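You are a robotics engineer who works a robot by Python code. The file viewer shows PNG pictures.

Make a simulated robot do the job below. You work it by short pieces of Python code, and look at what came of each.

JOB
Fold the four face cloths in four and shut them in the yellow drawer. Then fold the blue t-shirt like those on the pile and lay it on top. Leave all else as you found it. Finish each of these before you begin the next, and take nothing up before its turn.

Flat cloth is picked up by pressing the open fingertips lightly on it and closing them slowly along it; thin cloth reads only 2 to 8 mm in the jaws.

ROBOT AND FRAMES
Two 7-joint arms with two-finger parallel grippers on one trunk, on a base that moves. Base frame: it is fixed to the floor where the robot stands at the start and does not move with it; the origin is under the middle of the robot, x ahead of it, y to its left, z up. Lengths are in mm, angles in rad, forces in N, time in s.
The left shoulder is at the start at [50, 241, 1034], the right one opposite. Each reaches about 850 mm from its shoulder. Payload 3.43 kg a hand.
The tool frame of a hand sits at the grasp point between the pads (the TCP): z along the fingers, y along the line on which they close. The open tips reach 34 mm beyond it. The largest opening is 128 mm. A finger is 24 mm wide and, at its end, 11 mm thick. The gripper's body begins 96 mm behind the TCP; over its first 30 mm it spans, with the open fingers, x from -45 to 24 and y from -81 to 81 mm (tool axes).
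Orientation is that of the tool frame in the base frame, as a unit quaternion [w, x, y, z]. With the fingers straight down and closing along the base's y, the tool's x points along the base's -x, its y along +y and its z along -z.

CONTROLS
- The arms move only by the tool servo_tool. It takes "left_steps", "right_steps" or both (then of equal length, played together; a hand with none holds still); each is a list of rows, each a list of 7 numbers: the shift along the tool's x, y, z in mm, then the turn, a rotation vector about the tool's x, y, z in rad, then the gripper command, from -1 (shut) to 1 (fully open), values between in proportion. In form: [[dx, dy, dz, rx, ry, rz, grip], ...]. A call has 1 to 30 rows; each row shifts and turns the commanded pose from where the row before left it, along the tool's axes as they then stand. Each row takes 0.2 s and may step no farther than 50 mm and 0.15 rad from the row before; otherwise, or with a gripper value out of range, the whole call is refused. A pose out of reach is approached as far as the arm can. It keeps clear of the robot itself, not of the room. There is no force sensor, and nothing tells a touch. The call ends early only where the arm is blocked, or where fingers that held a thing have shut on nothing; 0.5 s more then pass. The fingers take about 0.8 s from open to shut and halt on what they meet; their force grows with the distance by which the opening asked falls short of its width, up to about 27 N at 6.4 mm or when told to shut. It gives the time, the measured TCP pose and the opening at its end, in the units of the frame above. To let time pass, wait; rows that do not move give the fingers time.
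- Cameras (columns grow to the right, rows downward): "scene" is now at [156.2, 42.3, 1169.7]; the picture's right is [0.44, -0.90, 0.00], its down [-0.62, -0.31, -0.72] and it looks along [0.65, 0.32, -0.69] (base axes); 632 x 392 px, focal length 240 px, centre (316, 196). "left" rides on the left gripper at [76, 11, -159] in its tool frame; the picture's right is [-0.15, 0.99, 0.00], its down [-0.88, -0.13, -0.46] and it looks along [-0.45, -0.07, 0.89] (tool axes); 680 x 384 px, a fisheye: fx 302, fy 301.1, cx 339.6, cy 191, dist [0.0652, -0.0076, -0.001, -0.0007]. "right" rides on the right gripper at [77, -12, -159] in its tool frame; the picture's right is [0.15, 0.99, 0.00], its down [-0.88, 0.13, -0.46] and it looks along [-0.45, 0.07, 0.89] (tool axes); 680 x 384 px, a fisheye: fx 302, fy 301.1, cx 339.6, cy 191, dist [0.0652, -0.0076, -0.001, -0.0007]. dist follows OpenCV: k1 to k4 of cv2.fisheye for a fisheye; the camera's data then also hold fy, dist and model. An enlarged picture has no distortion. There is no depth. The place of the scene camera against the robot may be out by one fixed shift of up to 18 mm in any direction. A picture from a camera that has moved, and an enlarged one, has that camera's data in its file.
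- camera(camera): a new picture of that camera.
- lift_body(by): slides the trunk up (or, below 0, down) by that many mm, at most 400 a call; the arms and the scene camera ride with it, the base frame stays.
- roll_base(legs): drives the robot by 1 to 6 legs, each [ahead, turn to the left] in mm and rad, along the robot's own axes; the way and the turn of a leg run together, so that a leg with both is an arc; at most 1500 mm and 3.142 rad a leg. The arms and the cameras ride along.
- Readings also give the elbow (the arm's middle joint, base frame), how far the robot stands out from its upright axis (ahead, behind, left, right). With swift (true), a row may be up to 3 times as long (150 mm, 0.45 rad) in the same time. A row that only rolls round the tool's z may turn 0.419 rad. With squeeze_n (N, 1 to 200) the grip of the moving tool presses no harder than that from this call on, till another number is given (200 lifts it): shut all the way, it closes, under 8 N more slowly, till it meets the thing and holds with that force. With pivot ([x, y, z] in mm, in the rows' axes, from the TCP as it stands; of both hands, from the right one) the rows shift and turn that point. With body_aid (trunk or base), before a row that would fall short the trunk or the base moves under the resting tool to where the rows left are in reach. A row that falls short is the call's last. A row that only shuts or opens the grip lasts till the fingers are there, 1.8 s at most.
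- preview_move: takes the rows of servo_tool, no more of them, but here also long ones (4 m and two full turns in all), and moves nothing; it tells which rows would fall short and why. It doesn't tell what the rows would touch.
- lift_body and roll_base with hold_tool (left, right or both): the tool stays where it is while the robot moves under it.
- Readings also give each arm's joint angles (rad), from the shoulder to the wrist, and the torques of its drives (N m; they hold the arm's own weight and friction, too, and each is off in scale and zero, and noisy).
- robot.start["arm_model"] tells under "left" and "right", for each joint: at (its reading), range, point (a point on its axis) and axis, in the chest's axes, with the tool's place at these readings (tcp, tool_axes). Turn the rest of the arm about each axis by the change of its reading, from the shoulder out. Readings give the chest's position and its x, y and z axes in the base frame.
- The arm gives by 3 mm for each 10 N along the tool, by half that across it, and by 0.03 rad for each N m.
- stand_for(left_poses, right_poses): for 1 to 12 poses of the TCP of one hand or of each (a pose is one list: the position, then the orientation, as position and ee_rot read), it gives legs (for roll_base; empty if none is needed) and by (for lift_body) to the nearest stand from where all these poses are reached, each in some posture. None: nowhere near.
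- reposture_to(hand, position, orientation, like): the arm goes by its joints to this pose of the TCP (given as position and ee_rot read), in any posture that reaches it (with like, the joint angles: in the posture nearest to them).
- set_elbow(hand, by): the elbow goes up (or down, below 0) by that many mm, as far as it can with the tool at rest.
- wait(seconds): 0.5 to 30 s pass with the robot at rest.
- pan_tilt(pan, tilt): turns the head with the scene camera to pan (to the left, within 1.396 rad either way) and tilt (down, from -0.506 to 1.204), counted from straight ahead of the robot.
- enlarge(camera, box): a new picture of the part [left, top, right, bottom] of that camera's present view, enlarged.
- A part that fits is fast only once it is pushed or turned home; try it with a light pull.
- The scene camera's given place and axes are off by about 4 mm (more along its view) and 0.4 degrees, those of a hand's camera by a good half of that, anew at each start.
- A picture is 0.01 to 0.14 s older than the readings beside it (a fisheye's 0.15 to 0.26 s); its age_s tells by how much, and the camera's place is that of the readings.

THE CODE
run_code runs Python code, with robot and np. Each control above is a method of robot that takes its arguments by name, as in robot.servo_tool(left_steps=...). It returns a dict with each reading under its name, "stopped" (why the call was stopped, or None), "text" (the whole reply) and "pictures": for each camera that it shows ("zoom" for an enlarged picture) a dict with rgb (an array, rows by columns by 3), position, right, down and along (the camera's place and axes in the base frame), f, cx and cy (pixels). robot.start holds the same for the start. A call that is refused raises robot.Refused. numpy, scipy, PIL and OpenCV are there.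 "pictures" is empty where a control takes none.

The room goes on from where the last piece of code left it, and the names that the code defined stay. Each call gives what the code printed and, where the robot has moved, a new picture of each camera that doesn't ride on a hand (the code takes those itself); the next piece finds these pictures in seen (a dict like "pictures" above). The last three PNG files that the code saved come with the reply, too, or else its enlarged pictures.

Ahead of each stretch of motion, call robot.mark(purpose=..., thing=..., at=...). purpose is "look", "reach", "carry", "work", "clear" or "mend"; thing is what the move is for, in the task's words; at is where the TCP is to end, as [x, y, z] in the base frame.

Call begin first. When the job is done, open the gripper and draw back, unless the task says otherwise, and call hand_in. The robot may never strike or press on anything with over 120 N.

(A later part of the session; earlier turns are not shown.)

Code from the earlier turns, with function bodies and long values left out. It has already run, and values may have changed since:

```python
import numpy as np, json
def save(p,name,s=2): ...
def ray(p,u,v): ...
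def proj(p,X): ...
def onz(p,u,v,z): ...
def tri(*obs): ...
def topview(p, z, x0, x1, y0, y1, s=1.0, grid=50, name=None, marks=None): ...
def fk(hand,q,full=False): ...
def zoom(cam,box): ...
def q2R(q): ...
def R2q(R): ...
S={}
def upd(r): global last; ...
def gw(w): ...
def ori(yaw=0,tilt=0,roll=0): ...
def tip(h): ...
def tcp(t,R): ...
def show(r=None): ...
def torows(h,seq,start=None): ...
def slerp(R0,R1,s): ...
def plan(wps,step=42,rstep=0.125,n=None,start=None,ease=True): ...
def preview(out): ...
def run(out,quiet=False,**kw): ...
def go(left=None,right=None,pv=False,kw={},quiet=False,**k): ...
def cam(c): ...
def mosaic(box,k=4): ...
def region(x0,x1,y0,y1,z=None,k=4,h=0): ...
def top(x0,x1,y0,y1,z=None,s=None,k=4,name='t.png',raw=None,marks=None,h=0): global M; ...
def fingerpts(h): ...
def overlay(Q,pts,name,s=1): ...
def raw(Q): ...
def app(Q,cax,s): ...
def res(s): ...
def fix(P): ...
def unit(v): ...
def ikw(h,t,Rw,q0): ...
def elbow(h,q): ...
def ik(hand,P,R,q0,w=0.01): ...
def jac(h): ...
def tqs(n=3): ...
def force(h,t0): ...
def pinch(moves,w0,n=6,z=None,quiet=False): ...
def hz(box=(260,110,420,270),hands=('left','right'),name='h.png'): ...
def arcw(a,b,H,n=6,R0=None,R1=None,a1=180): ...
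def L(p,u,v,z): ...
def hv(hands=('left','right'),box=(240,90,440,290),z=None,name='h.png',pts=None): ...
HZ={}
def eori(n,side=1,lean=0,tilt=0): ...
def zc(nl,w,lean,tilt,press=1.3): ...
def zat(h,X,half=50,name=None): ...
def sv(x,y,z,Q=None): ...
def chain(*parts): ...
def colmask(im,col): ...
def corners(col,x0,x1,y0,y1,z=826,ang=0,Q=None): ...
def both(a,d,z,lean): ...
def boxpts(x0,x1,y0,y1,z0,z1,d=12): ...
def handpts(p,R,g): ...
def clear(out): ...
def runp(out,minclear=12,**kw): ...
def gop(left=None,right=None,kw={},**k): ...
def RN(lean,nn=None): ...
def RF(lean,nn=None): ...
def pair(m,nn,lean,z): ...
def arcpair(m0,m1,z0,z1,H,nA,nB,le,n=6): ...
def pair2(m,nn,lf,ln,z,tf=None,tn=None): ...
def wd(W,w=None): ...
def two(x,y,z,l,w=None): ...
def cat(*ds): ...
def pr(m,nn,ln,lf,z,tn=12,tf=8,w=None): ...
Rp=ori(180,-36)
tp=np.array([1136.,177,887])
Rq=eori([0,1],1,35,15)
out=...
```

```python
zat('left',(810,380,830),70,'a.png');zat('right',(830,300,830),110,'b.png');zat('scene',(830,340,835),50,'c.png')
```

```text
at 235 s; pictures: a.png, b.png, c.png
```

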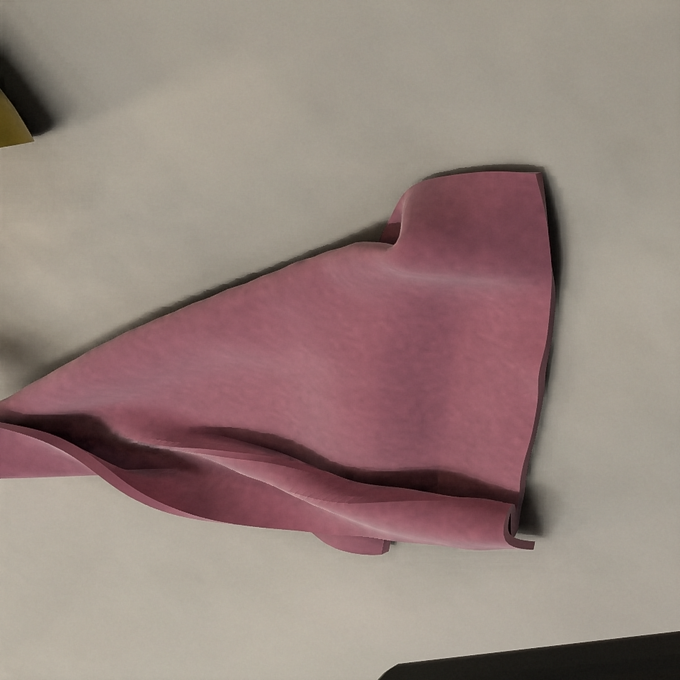

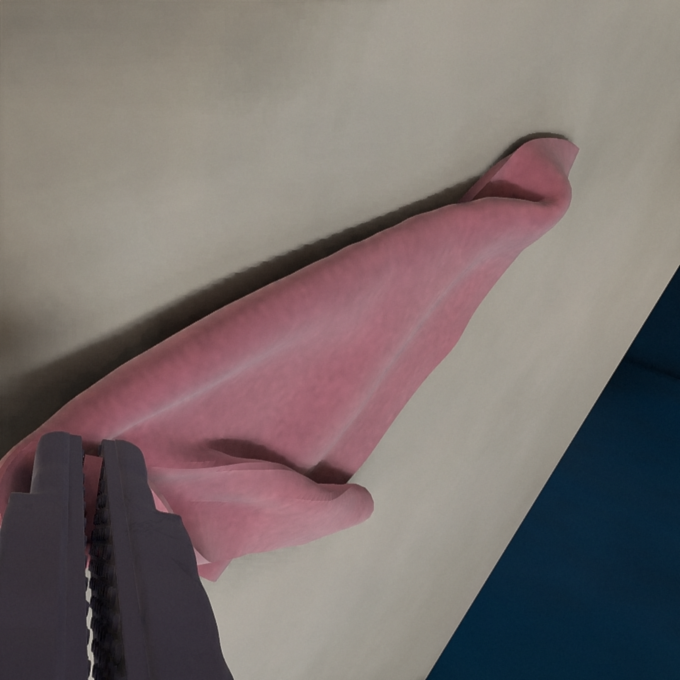

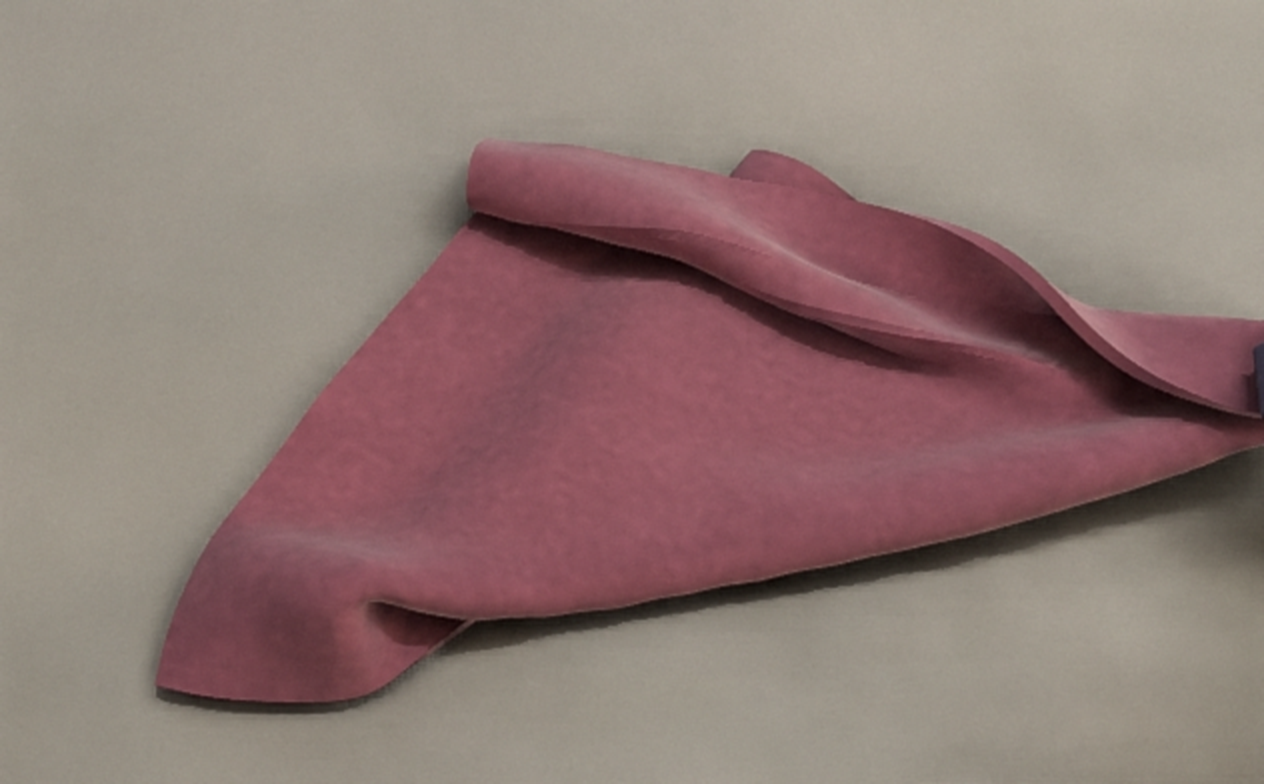

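```python
Z=zat('left',(810,380,830),70);print(onz(Z,535,545,826),onz(Z,510,505,848),onz(Z,388,548,830))
robot.mark(purpose="reach", thing="pink face cloth", at=[935,385,900])
RL=eori([-1,0],-1,0,14)
if gop(left=[((880,480,930),slerp(S['left']['R'],RL,.8),40),((935,388,878),RL,40)]):
    hv(('left',),box=(220,60,460,300),z=826,name='a.png');zat('scene',(900,380,835),35,'c.png')
```

```text
[934.54208108 383.99941567 826.        ] [891.80798204 406.98179176 848.        ] [927.35233179 303.70505666 830.        ]
clear (218, 14, 904)
t 238.9 stopped None base [371.4, 401.1, 0.025] chest z 1215.4
  left tip [933.6 388.  876. ] z [-0.01 -0.24 -0.97] y [ 1.   -0.   -0.01] w 40.0 el [ 720.  661. 1148.] q [ 1.34  0.09 -1.41  0.97  1.46 -1.39 -0.75]
  right tip [818.6 158.6 861.1] z [ 0.18  0.63 -0.76] y [0.   0.77 0.64] w 3.9 el [ 521. -132. 1180.] q [ 1.18  1.34 -1.6   1.8  -1.04  0.77 -2.97]
  rows 15 err {'left': array([-1.2, -0.2, -2. ])}
at 239 s; pictures: scene, a.png, c.png
```

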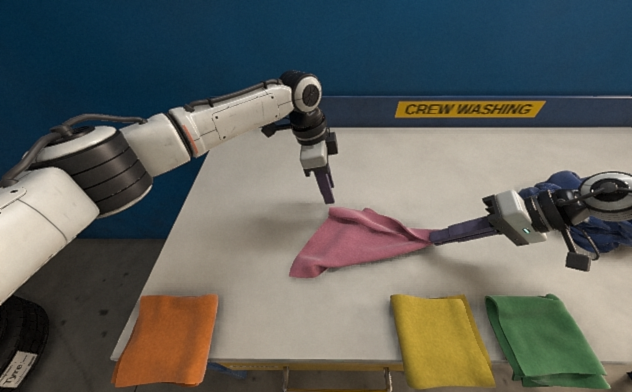

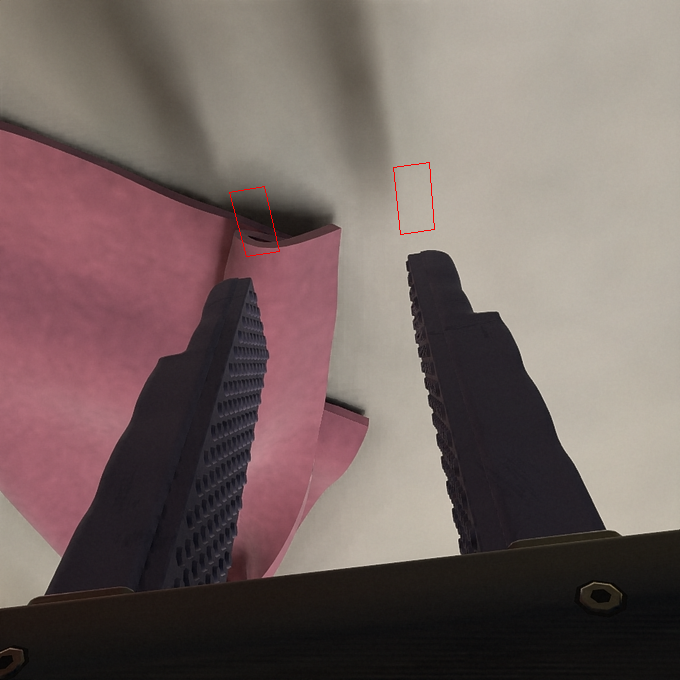

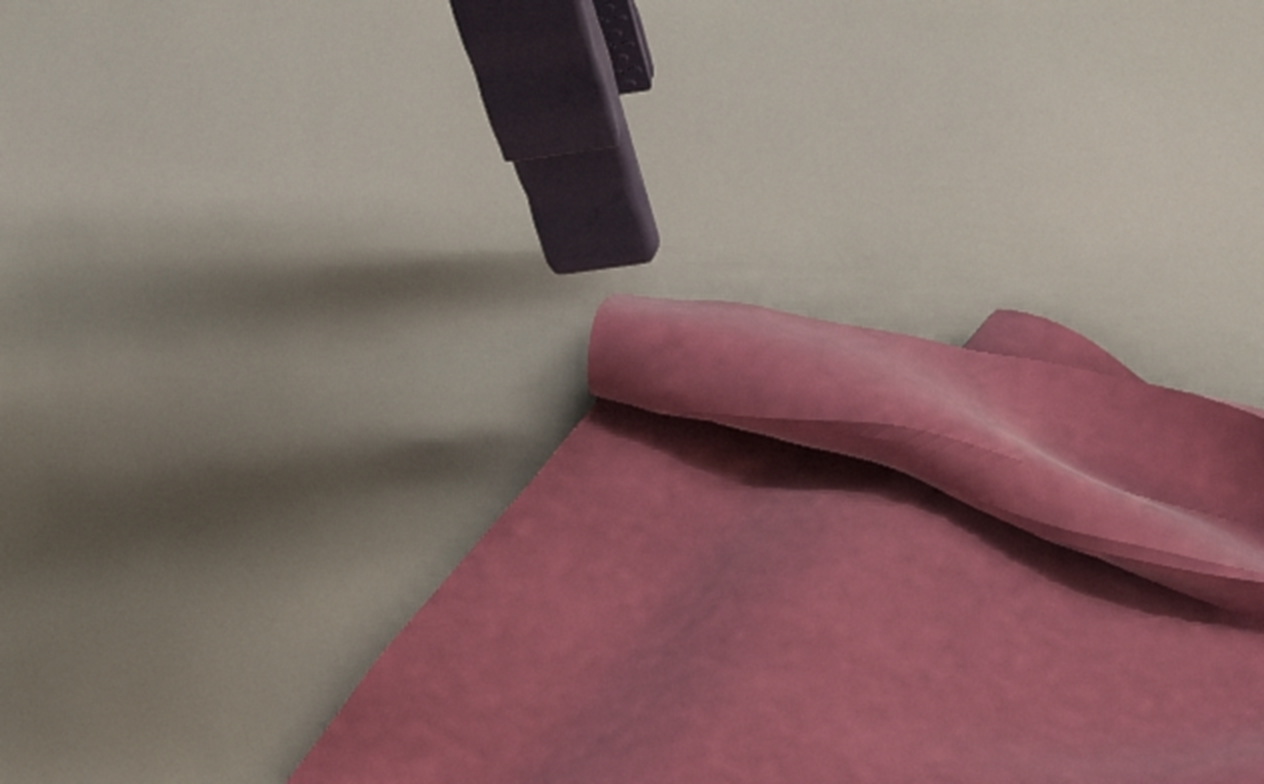

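```python
Z2=HZ['left'];B,_=tri((Z2,340,228),(Z,534,547));print(B,_)
print('roll',tri((Z2,236,232),(Z,513,503)))
print([onz(Z2,u,v,B[2]).round() for u,v in((338,280),(333,340),(325,400))])
```

```text
[935. 383. 827.] [0.7, 0.7]
roll (array([902.9, 389.5, 831.1]), [1.0, 1.0])
[array([931., 363., 827.]), array([926., 338., 827.]), array([918., 309., 827.])]
at 239 s; pictures: none, as the robot has not moved
```

```python
n=unit([-0.98,0.2]);RL=eori(n,-1,8,14);E=np.array([931.,364]);c=E+6.5*n
gop(left=[((*c,850),RL,24),((*c,827.5),None,None)],step=14)
hv(('left',),box=(260,110,420,270),name='a.png')
pinch({'left':np.r_[7*n,0.5]},24,n=4)
gop(left=[(tip('left')+[0,3,30],None,None)],step=18)
hv(('left',),box=(240,90,440,290),name='b.png');zat('scene',(900,380,835),35,'c.png')
```

```text
NOT RUN: left hand would fall short: row 5 (row 5: the arm would meet the robot's body; short by 5.0 mm and 0.0 rad; another posture of the arm reaches the last pose; with body_aid the robot looks for a place from which the rows are in reach) clear (201, 2, 903)
t 240.5 stopped None base [371.4, 401.0, 0.025] chest z 1215.4
  left tip [926.4 389.5 876.4] z [-0.   -0.24 -0.97] y [ 1. -0. -0.] w 0.0 el [ 719.  671. 1146.] q [ 1.33  0.12 -1.4   1.04  1.46 -1.38 -0.72]
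  right tip [818.6 158.5 860.9] z [ 0.18  0.63 -0.75] y [0.   0.77 0.64] w 3.9 el [ 521. -132. 1180.] q [ 1.18  1.34 -1.6   1.8  -1.04  0.77 -2.97]
  rows 6 err {'left': array([-0.4,  0.2, -0.1])}
clear (226, 0, 903)
t 241.5 stopped None base [371.4, 401.0, 0.025] chest z 1215.9
  left tip [927.  392.2 906.8] z [-0.   -0.24 -0.97] y [ 1. -0. -0.] w 0.0 el [ 722.  676. 1163.] q [ 1.39  0.14 -1.4   1.07  1.5  -1.42 -0.7 ]
  right tip [818.6 158.5 860.8] z [ 0.18  0.63 -0.75] y [0.01 0.77 0.64] w 3.9 el [ 521.  -132.1 1181. ] q [ 1.18  1.34 -1.6   1.8  -1.04  0.77 -2.97]
  rows 2 err {'left': array([ 0.6, -0.3,  0.4])}
at 241 s; pictures: scene, a.png, b.png, c.png
```

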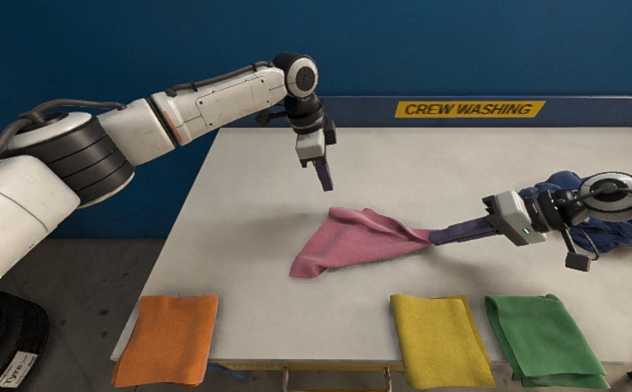

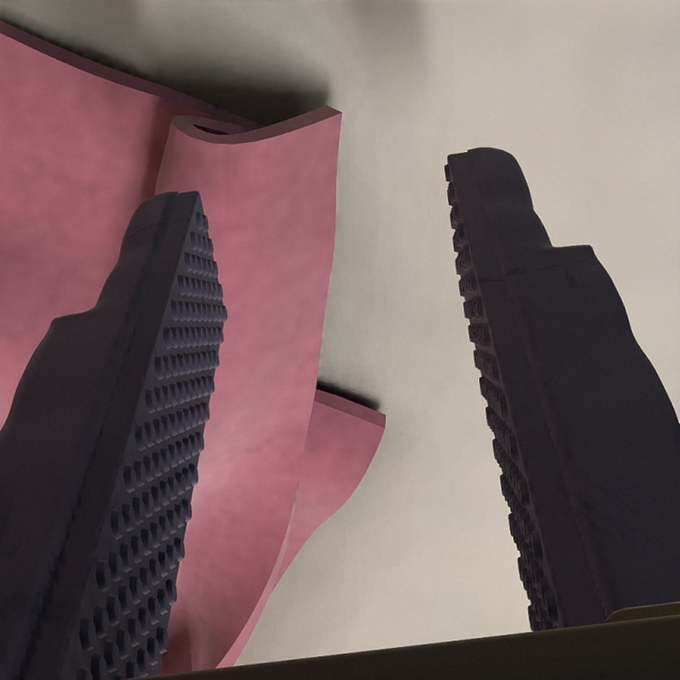

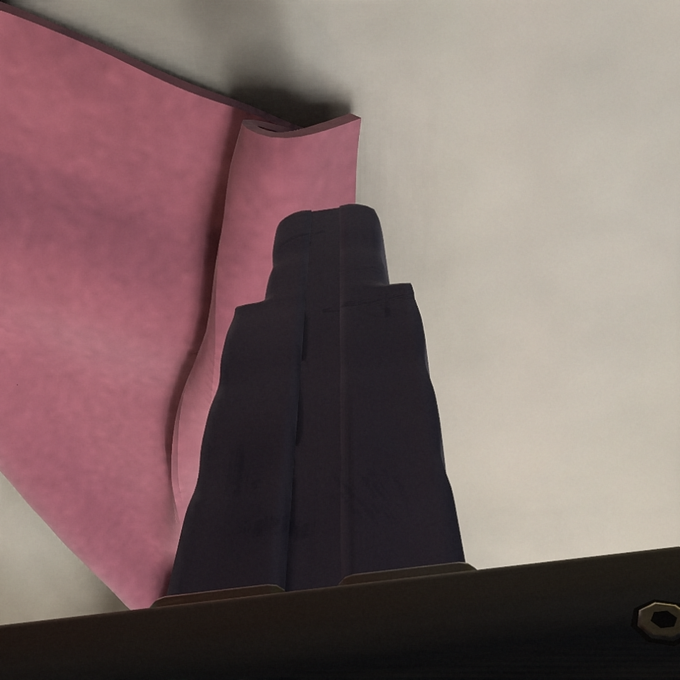

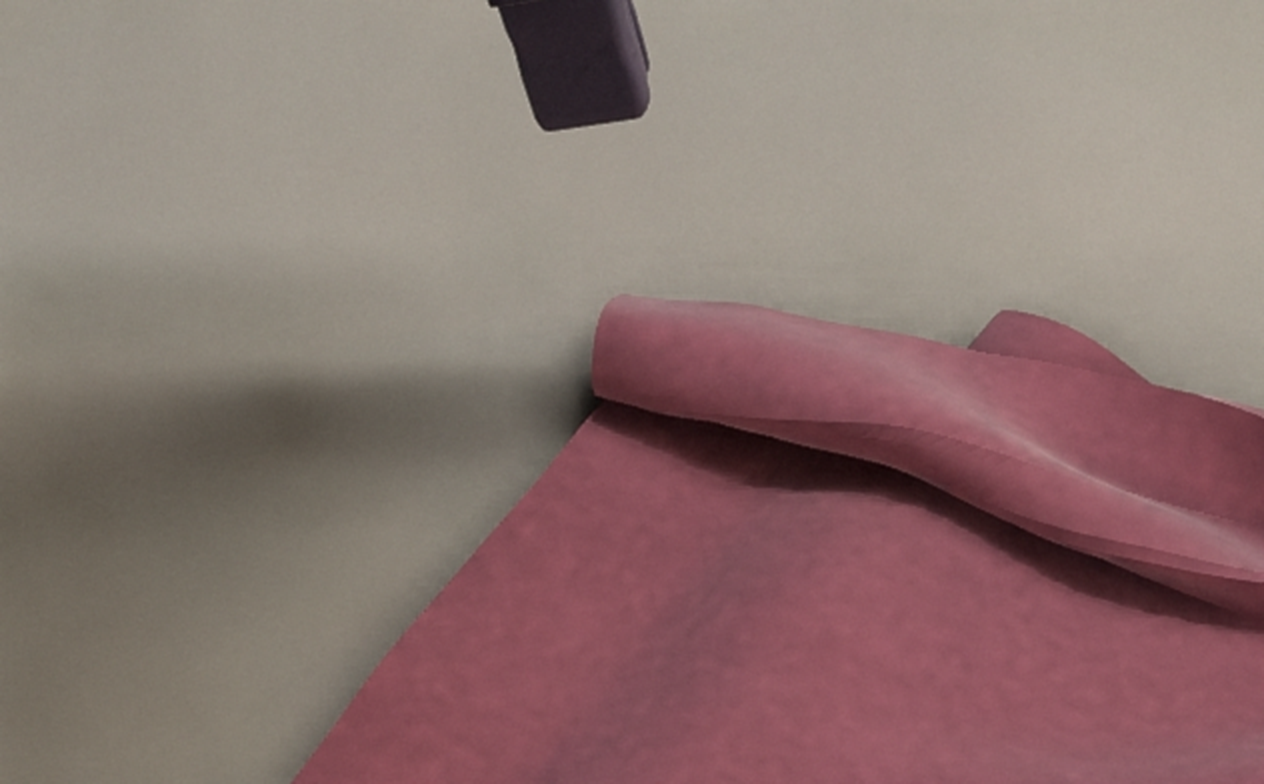

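```python
def runp(out,minclear=12,soft=False,**kw):
    t=preview(out);c=clear(out)
    if 'short' in t or c[0]<minclear:
        print('NOT RUN:',t,'clear',c)
        if soft: return None
        raise RuntimeError('not run')
    print('clear',c);return run(out,**kw)
robot.mark(purpose="mend", thing="pink face cloth", at=[*c,862])
RL=eori(n,-1,7,23)
gop(left=[((*c,855),RL,24),((*c,829),None,None)],step=18)
hv(('left',),box=(260,110,420,270),name='a.png')
pinch({'left':np.r_[7*n,0.3]},24,n=4)
gop(left=[(tip('left')+[0,3,30],None,None)],step=18)
hv(('left',),box=(240,90,440,290),name='b.png');zat('scene',(900,380,835),35,'c.png')
```

```text
clear (201, 3, 902)
t 243.1 stopped None base [371.4, 401.0, 0.025] chest z 1215.9
  left tip [924.  365.3 830.7] z [-0.19 -0.36 -0.91] y [ 0.97 -0.2  -0.12] w 24.2 el [ 712.  596. 1130.] q [ 1.27 -0.12 -1.32  0.44  1.61 -1.42 -1.29]
  right tip [818.4 158.4 861.1] z [ 0.18  0.63 -0.75] y [0.   0.77 0.64] w 3.9 el [ 521.  -132.1 1181. ] q [ 1.18  1.34 -1.6   1.8  -1.04  0.77 -2.97]
  rows 6 err {'left': array([-0.5,  0. ,  1.6])}
t 249.6 stopped None base [371.4, 401.0, 0.025] chest z 1215.9
  left tip [918.4 366.4 831.5] z [-0.18 -0.36 -0.91] y [ 0.97 -0.2  -0.12] w 7.4 el [ 712.  615. 1123.] q [ 1.25 -0.06 -1.32  0.57  1.6  -1.4  -1.22]
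  right tip [818.4 158.5 861.1] z [ 0.18  0.63 -0.75] y [0.   0.77 0.64] w 3.9 el [ 521.  -132.1 1181. ] q [ 1.18  1.34 -1.6   1.8  -1.04  0.77 -2.97]
  rows 6 err {'left': array([ 1.1, -0.2,  0.5])}
clear (204, 0, 903)
t 250.6 stopped None base [371.4, 401.0, 0.025] chest z 1215.8
  left tip [917.7 370.1 859.1] z [-0.19 -0.36 -0.91] y [ 0.97 -0.2  -0.12] w 3.1 el [ 716.  629. 1133.] q [ 1.28 -0.02 -1.3   0.67  1.6  -1.45 -1.15]
  right tip [818.6 158.5 861.1] z [ 0.18  0.63 -0.75] y [0.   0.77 0.64] w 3.9 el [ 521.  -132.1 1181. ] q [ 1.18  1.34 -1.6   1.8  -1.04  0.77 -2.97]
  rows 2 err {'left': array([-0.6,  0.5, -2.3])}
at 251 s; pictures: scene, a.png, b.png, c.png
```

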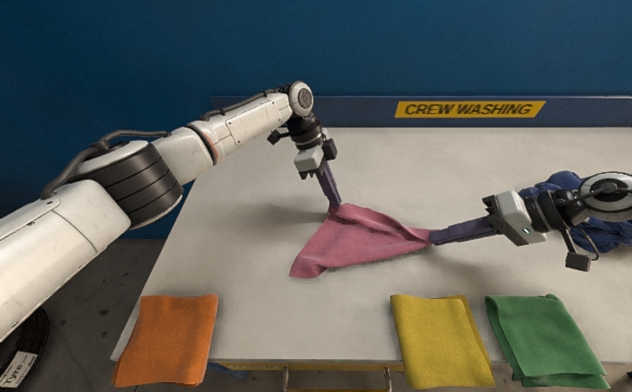

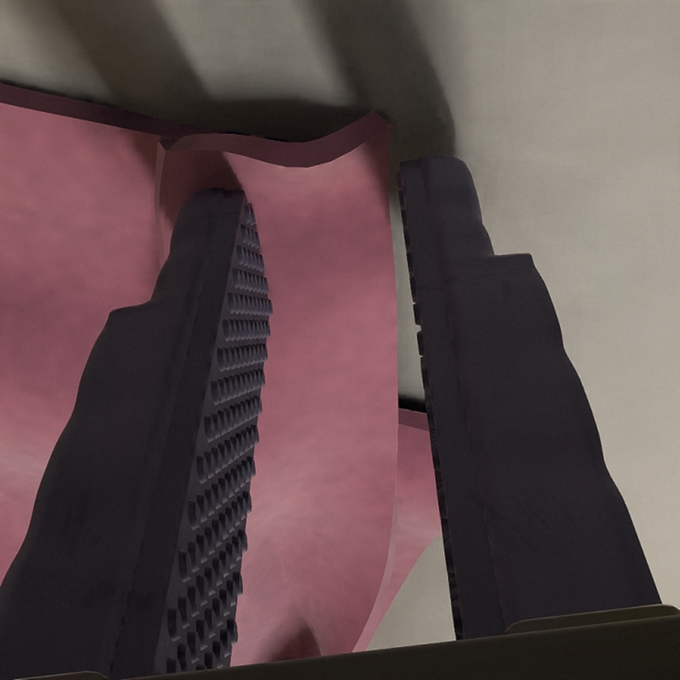

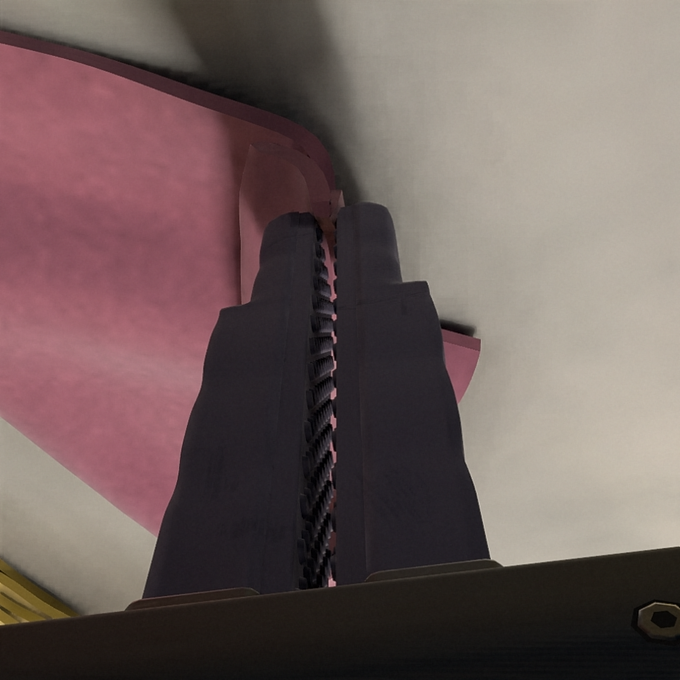

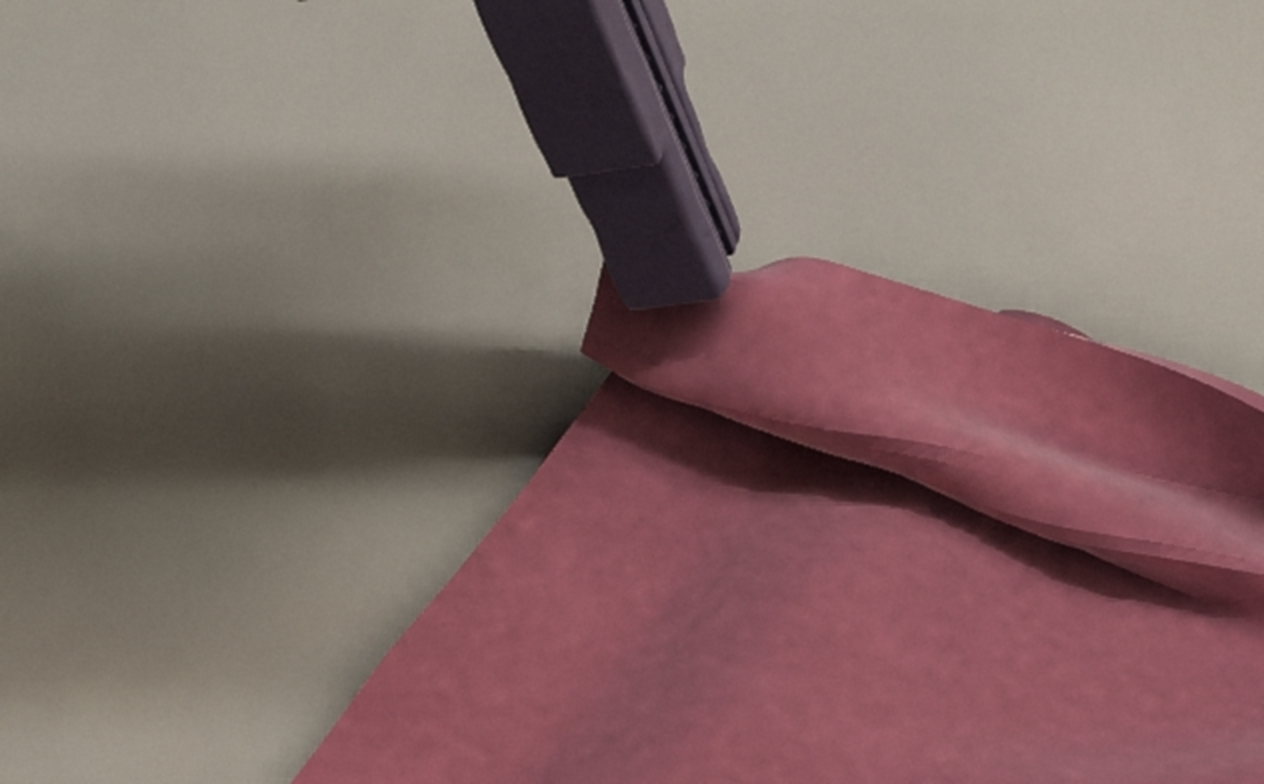

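```python
robot.mark(purpose="work", thing="pink face cloth", at=[880,520,1170])
RLh=eori([1,0],1,0,15);RRh=eori([1,0],1,0,-25)
def mp(m,ang,d=119):
    v=np.array([np.sin(np.radians(ang)),np.cos(np.radians(ang)),0])*d;return np.array(m)+v,np.array(m)-v
P=[mp((868,290,930),20,117),mp((865,345,1040),9,118),mp((865,400,1135),0,119)]
RL0,RR0=S['left']['R'],S['right']['R']
gop(left=[(p[0],slerp(RL0,RLh,s),None) for p,s in zip(P,(.3,.7,1))],right=[(p[1],slerp(RR0,RRh,s),None) for p,s in zip(P,(.3,.7,1))],step=28)
M=mosaic([200,30,440,260],4);save(M,'a.png',1);hv(box=(160,20,520,360),name='b.png')
```

```text
clear (203, 6, 916)
t 254.1 stopped None base [371.4, 401.0, 0.025] chest z 1215.6
  left tip [ 865.3  518.7 1134.3] z [-0.   -0.26 -0.97] y [ 1.   -0.01 -0.  ] w 3.0 el [ 690.  789. 1256.] q [ 1.69  0.52 -1.16  1.43  1.78 -1.84 -0.59]
  right tip [ 865.4  282.9 1135.1] z [-0.    0.43 -0.91] y [ 1.    0.01 -0.  ] w 4.2 el [ 661.  -32. 1288.] q [ 1.88  0.77 -1.49  1.54 -1.06  1.53 -0.7 ]
  rows 15 err {'left': array([ 0.5, -0.2, -0.7]), 'right': array([0.5, 1.8, 0.1])}
at 258 s; pictures: scene, a.png, b.png
```

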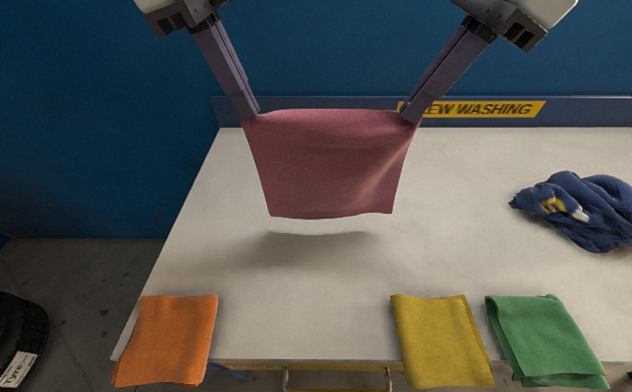

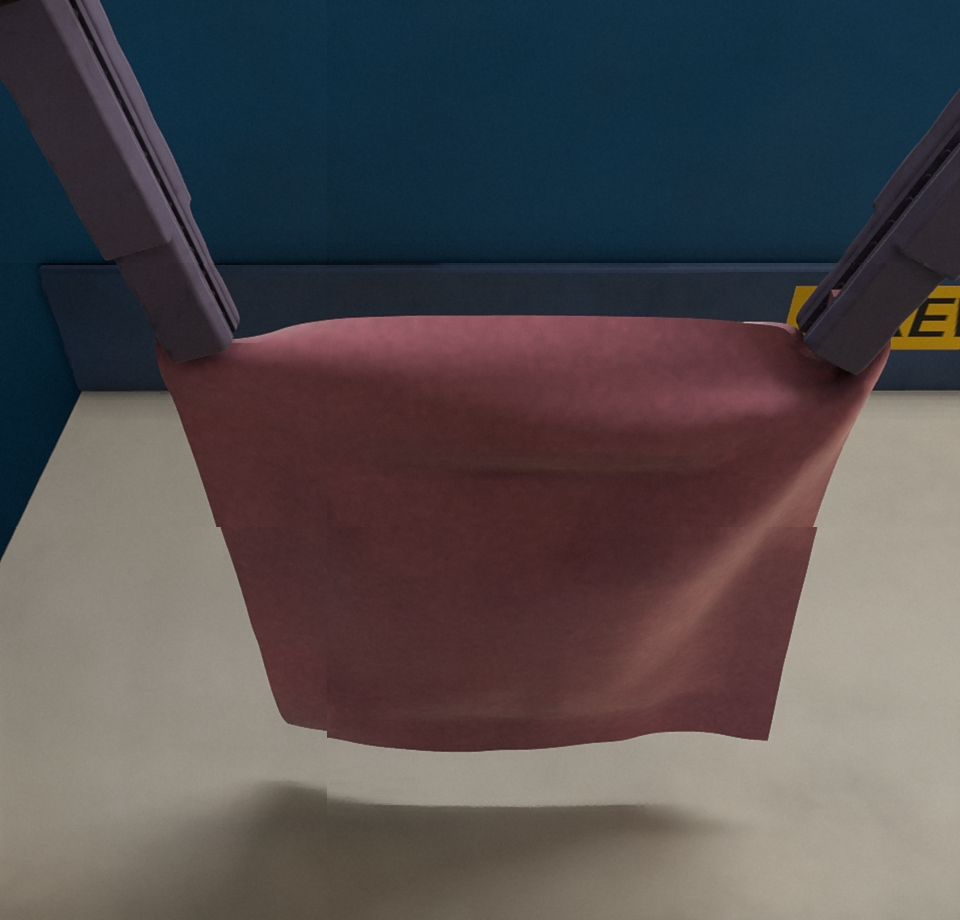

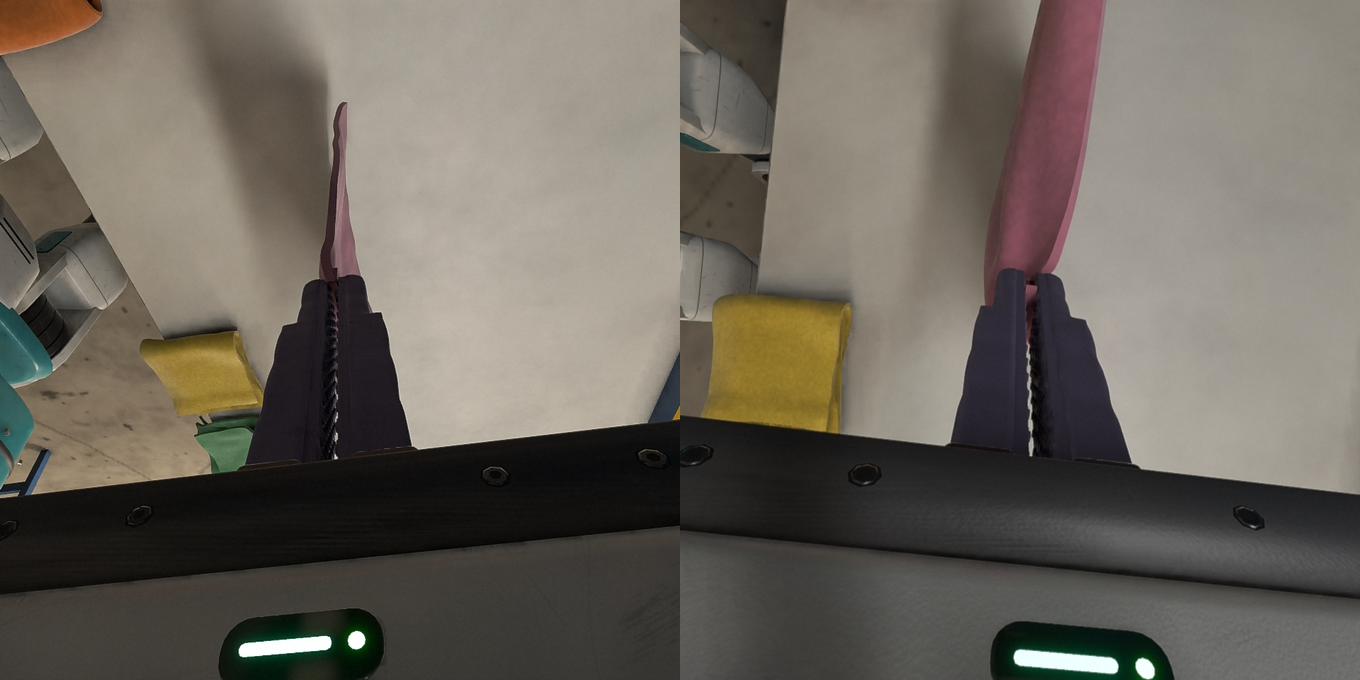

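```python
hw=120
P=[(855,410,1118),(800,418,1070),(730,420,1010),(680,420,978)]
gop(left=[((x,y+hw,z),eori([1,0],1,0,12),None) for x,y,z in P],right=[((x,y-hw,z),eori([1,0],1,0,-22),None) for x,y,z in P],step=28)
top(640,940,220,620,k=5,z=826);print(corners('pink',640,940,220,620))
```

```text
clear (196, 6, 1088)
t 260.6 stopped None base [371.4, 401.0, 0.025] chest z 1214.5
  left tip [680.6 539.5 977.3] z [ 0.   -0.21 -0.98] y [1. 0. 0.] w 3.0 el [ 612.  886. 1191.] q [ 1.43  0.92 -1.31  2.37  1.65 -1.52 -0.16]
  right tip [680.3 299.5 978.1] z [ 0.    0.37 -0.93] y [ 1. -0.  0.] w 4.0 el [ 605.  -93. 1236.] q [ 1.7   1.06 -1.66  2.42 -1.44  1.16 -0.2 ]
  rows 11 err {'left': array([ 0.5, -0.4, -0.8]), 'right': array([ 0.2, -0.5,  0.1])}
{'NL': array([728.25, 581.25]), 'NR': array([723.75, 234.25]), 'FR': array([812.75, 263.75]), 'FL': array([828.25, 547.75])}
at 261 s; pictures: scene, t.png
```

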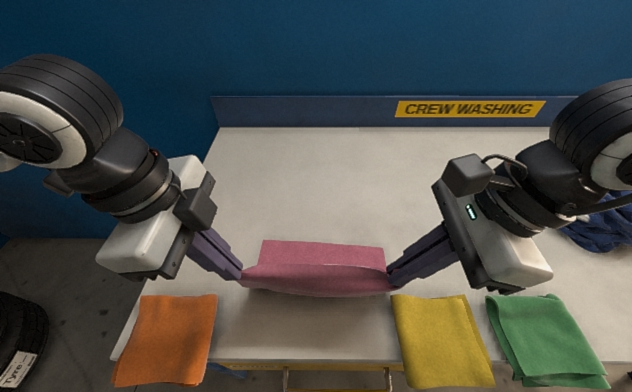

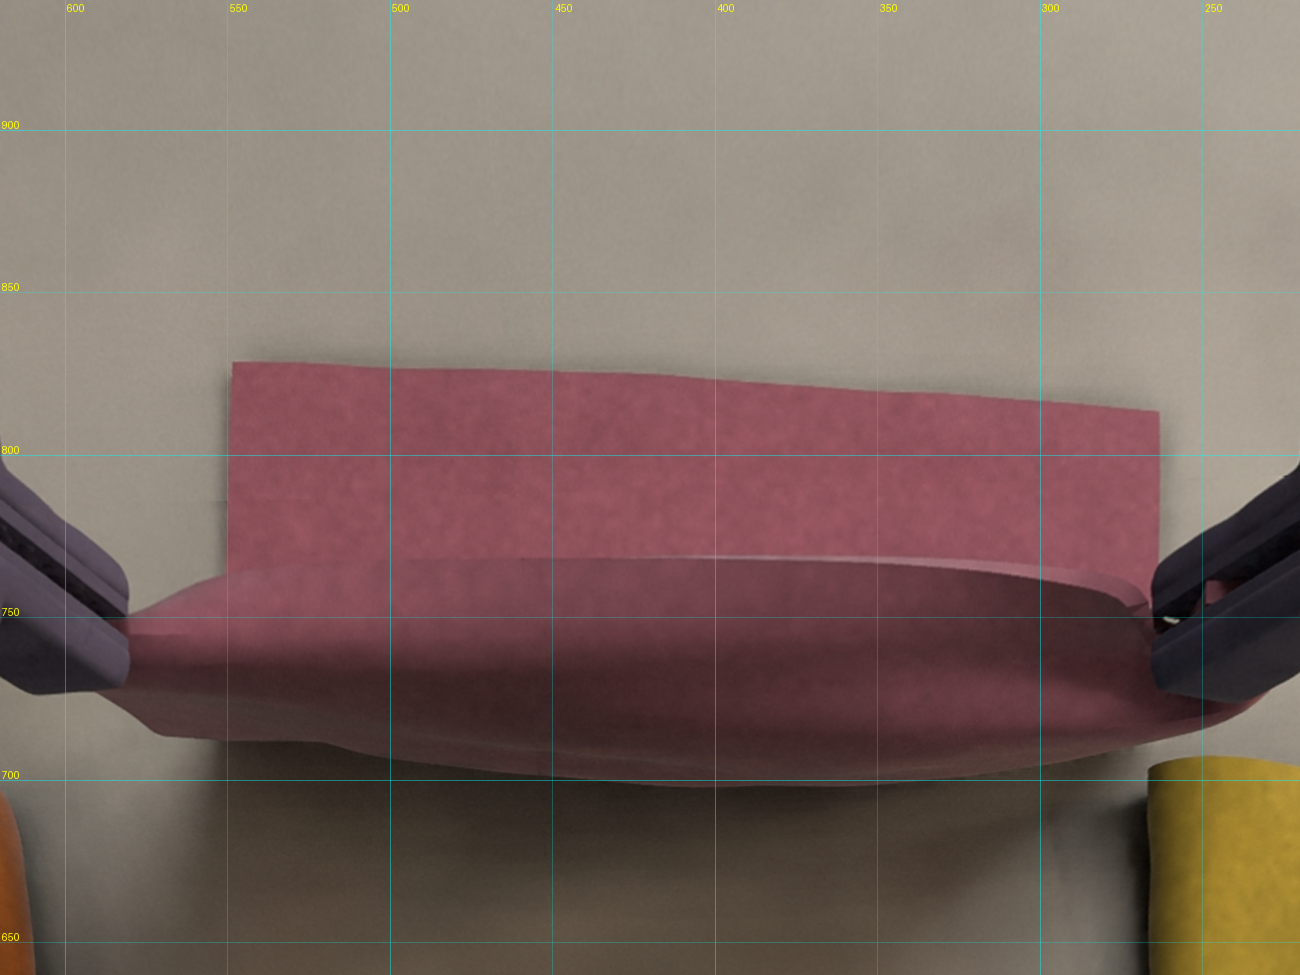

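```python
PL=[(700,535,950,-6),(760,532,918,-16),(802,530,872,-24),(817,529,842,-26)]
PR=[(684,295,942,-6),(738,291,910,-16),(777,289,870,-24),(791,288,842,-26)]
ex=unit([1,-0.05])
gop(left=[((x,y,z),eori(ex,1,l,10),None) for x,y,z,l in PL],right=[((x,y,z),eori(ex,1,l,-20),None) for x,y,z,l in PR],step=26)
hv(box=(200,40,480,320));top(620,900,220,620,k=4,z=828)
```

```text
clear (182, 1, 907)
t 263.3 stopped None base [371.4, 401.0, 0.025] chest z 1216.7
  left tip [816.2 529.6 842.4] z [-0.44 -0.16 -0.89] y [ 0.9  -0.04 -0.44] w 2.9 el [ 696.  749. 1127.] q [ 1.25  0.38 -1.45  1.11  1.72 -1.68 -0.87]
  right tip [789.4 287.6 841.9] z [-0.4   0.36 -0.84] y [ 0.9  -0.05 -0.44] w 4.2 el [ 686.   -4. 1161.] q [ 1.37  0.66 -1.73  1.41 -1.11  1.32 -0.78]
  rows 9 err {'left': array([-0.9,  0.7,  0.4]), 'right': array([-1.5, -0.4, -0.1])}
at 263 s; pictures: scene, h.png, t.png
```

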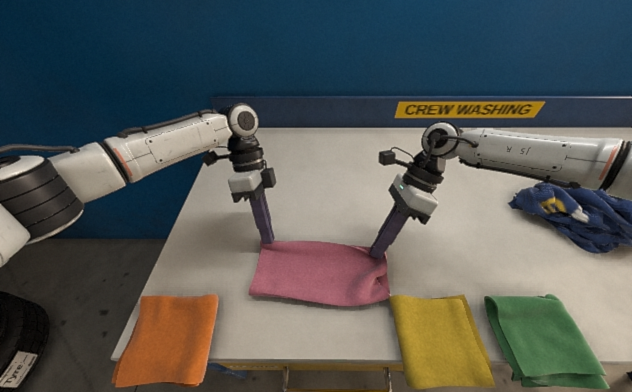

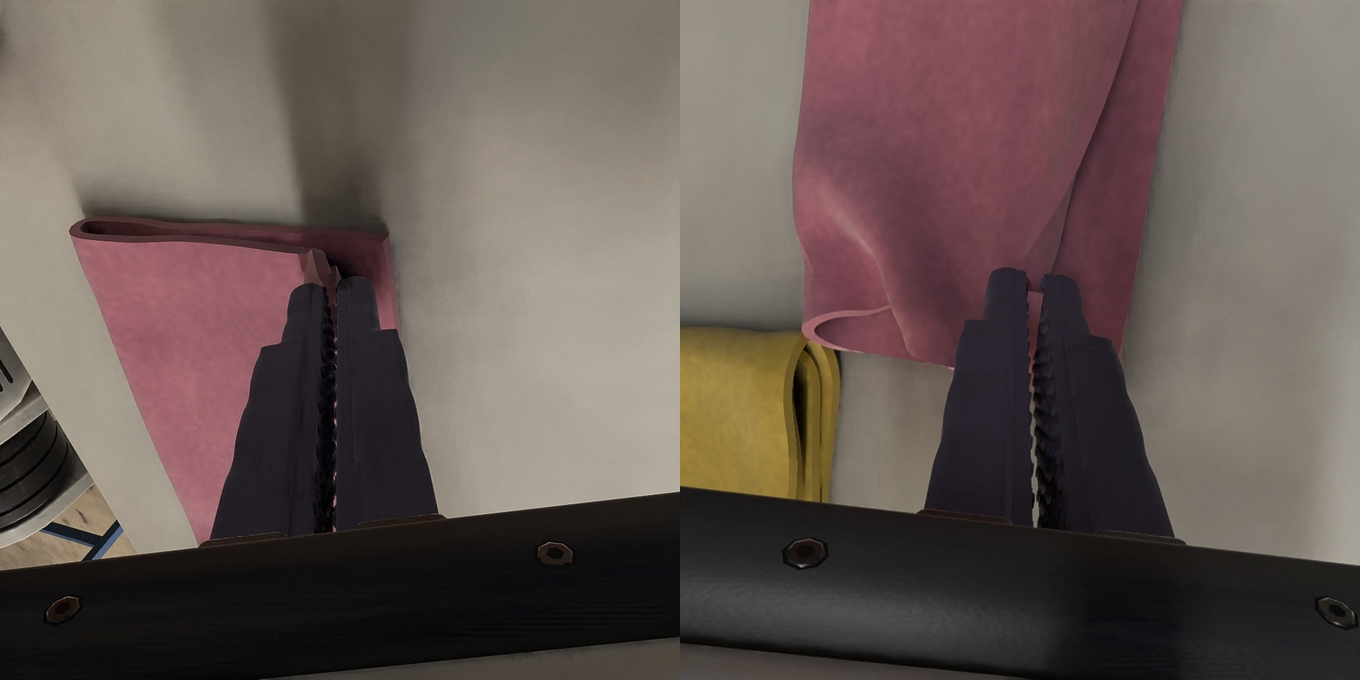

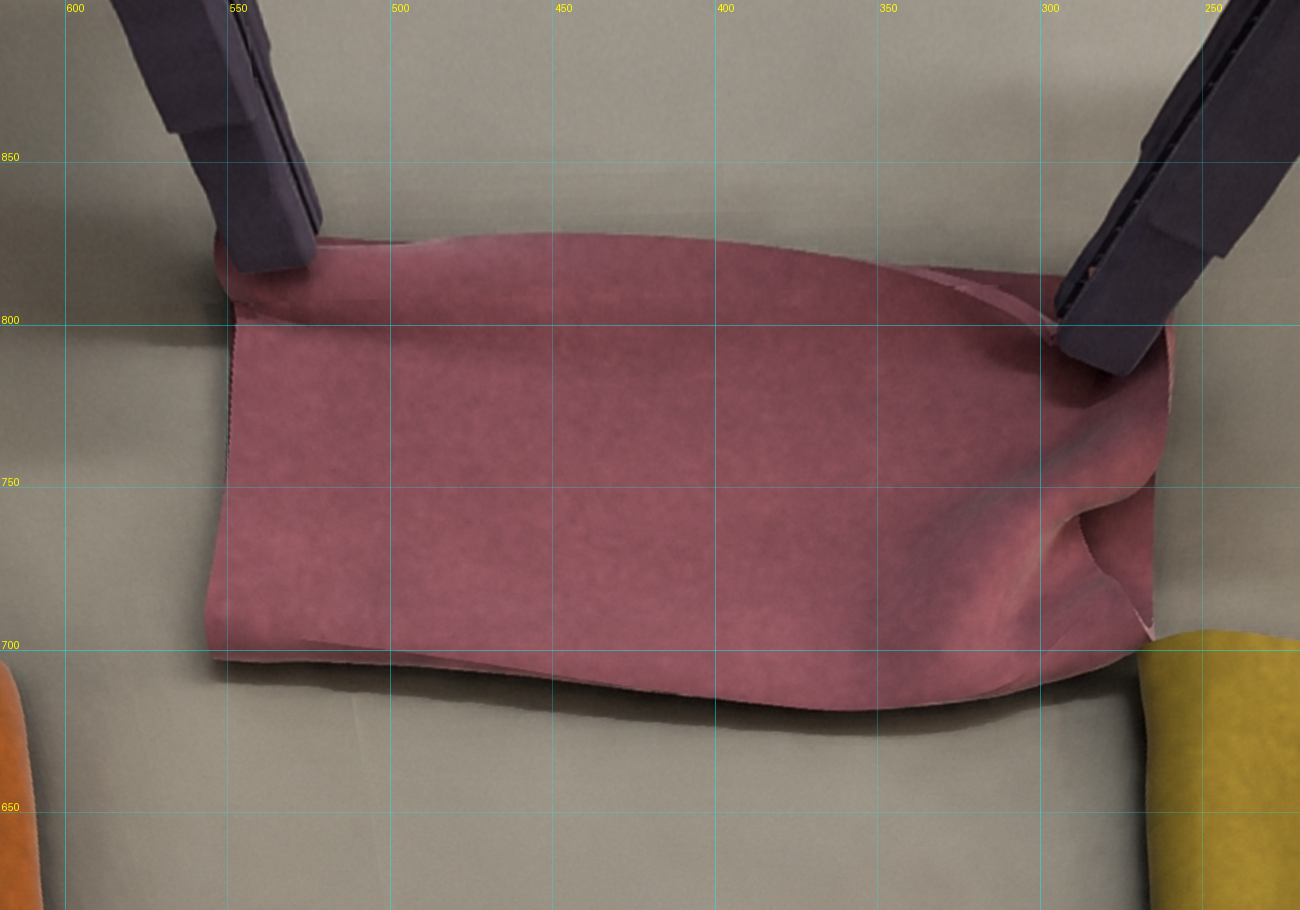

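```python
robot.mark(purpose="mend", thing="pink face cloth", at=[800,315,872])
gop(left=[((814,558,842),None,None)],right=[((788,315,842),None,None)],step=14)
hv(box=(200,40,480,320));top(620,900,220,620,k=4,z=828)
```

```text
clear (185, 0, 907)
t 264.3 stopped None base [371.4, 401.0, 0.025] chest z 1215.9
  left tip [814.3 557.5 842.1] z [-0.44 -0.16 -0.88] y [ 0.9  -0.04 -0.44] w 2.9 el [ 690.  768. 1132.] q [ 1.27  0.45 -1.48  1.14  1.75 -1.68 -0.92]
  right tip [788.7 314.7 841.8] z [-0.39  0.36 -0.85] y [ 0.9  -0.05 -0.44] w 4.2 el [ 696.   12. 1162.] q [ 1.38  0.6  -1.75  1.41 -1.1   1.29 -0.74]
  rows 3 err {'left': array([ 0.4, -0.5, -0. ]), 'right': array([ 0.6, -0.2, -0.2])}
at 264 s; pictures: scene, h.png, t.png
```

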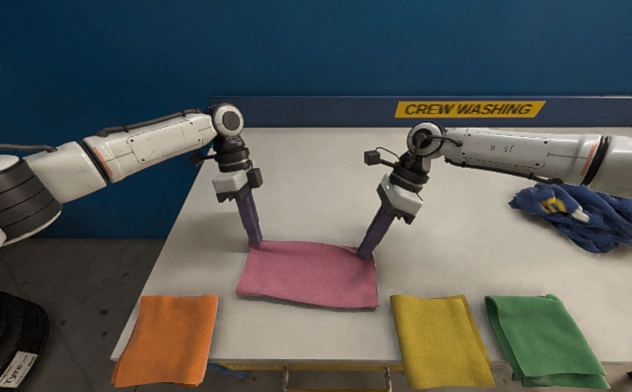

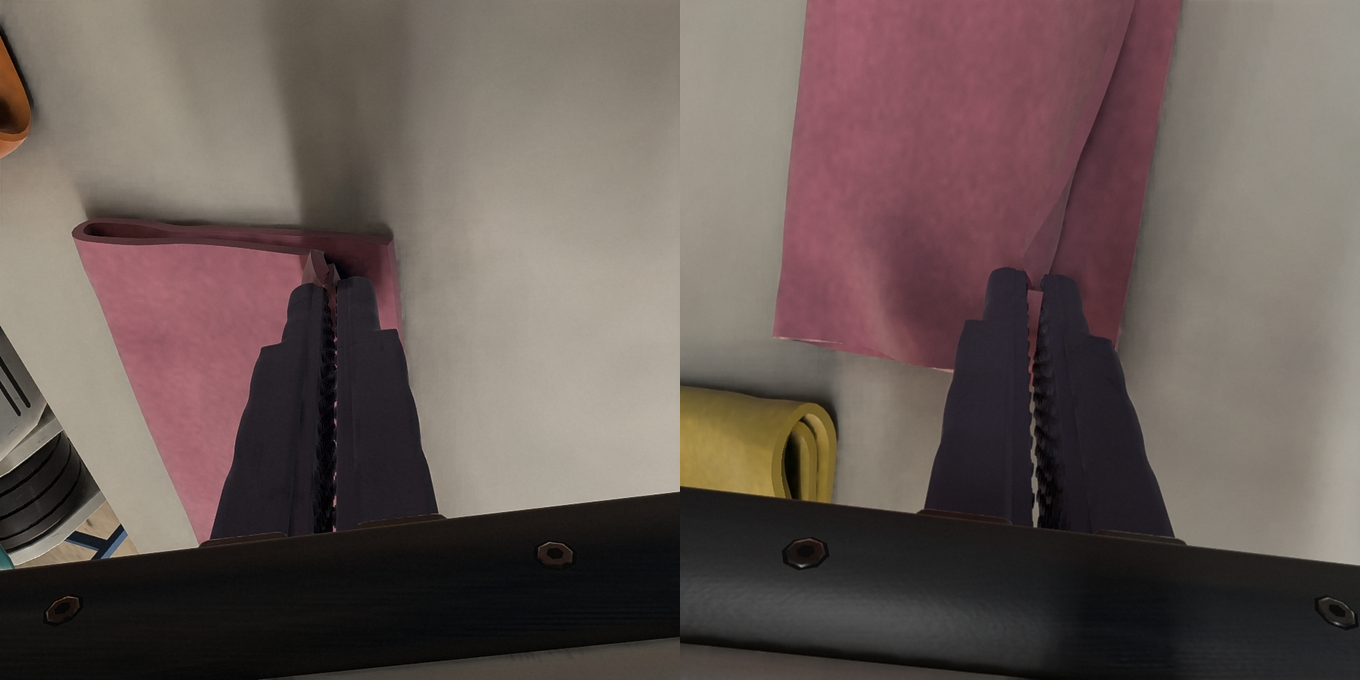

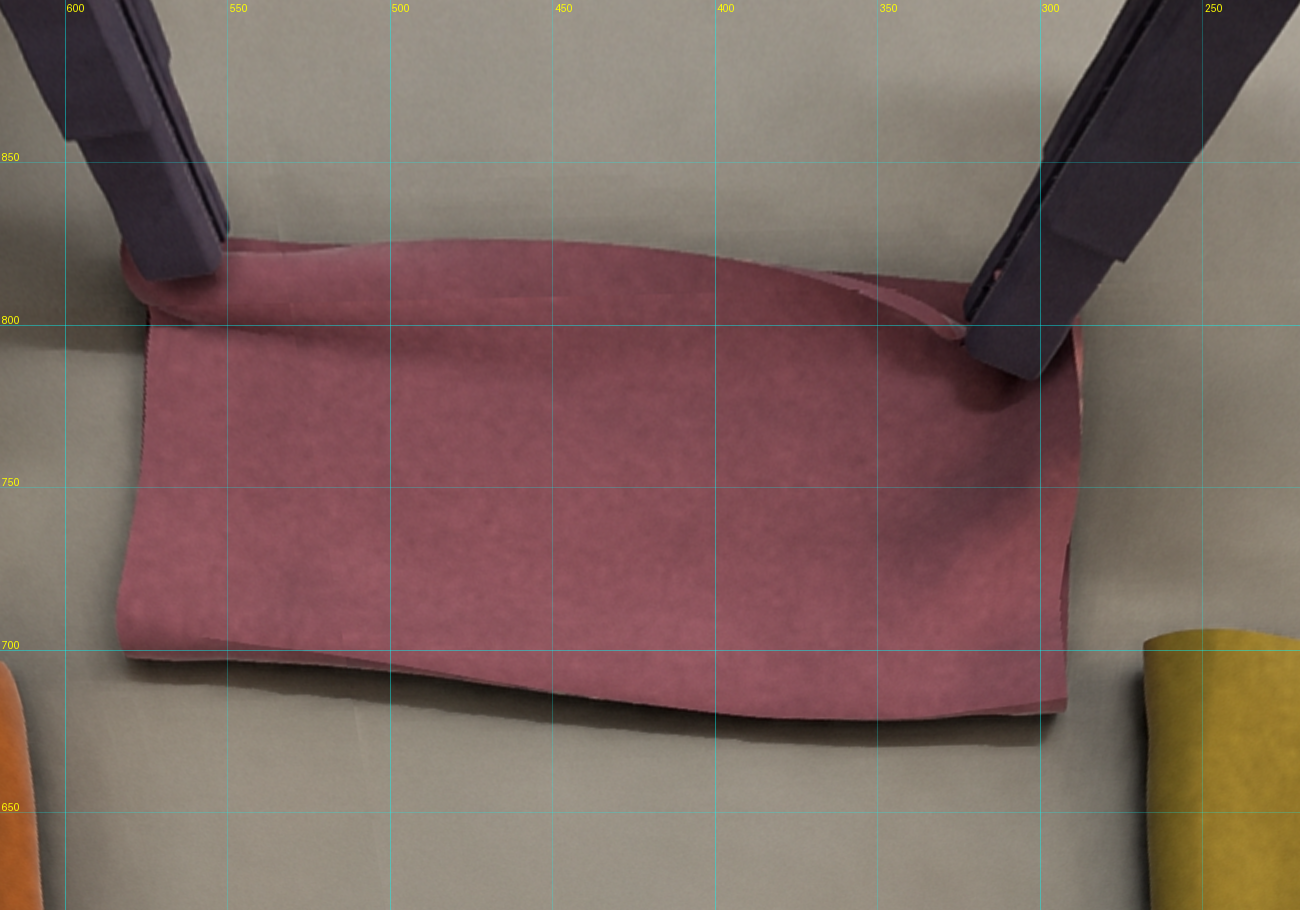

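```python
robot.mark(purpose="clear", thing="pink face cloth", at=[790,650,960])
def two2(dx,z,l,w=None): return {'left':[((814+dx,558,z),eori(ex,1,l,10),w)],'right':[((789+dx,314,z),eori(ex,1,l,-18),w)]}
out=chain((two2(7,839,-22,16),dict(n=3,ease=False)),
  (cat(two2(32,835,-15),two2(40,860,-10),{'left':[((780,660,925),eori(ex,1,0,5),None)],'right':[((860,280,925),eori(ex,1,0,-5),None)]}),dict(step=28)))
runp(out);top(620,900,240,640,k=5,z=828);C=corners('pink',620,900,240,640,z=828);print(C)
```

```text
clear (173, 6, 909)
t 267.1 stopped None base [371.4, 401.0, 0.025] chest z 1215.8
  left tip [780.8 660.7 924.9] z [-0.   -0.08 -1.  ] y [ 1.   -0.05  0.  ] w 15.9 el [ 582.  907. 1190.] q [ 1.4   1.04 -1.44  1.98  1.54 -1.53 -0.71]
  right tip [860.6 278.7 924.4] z [ 0.    0.09 -1.  ] y [ 1.   -0.05 -0.  ] w 16.1 el [ 698.    8. 1246.] q [ 1.7   0.61 -1.82  1.66 -1.44  1.31 -0.48]
  rows 12 err {'left': array([ 0.8,  0.4, -0.1]), 'right': array([ 0.7, -1.2, -0.6])}
{'NL': array([697.75, 579.75]), 'NR': array([680.75, 291.25]), 'FR': array([821.25, 286.75]), 'FL': array([837.25, 569.25])}
at 267 s; pictures: scene, t.png
```

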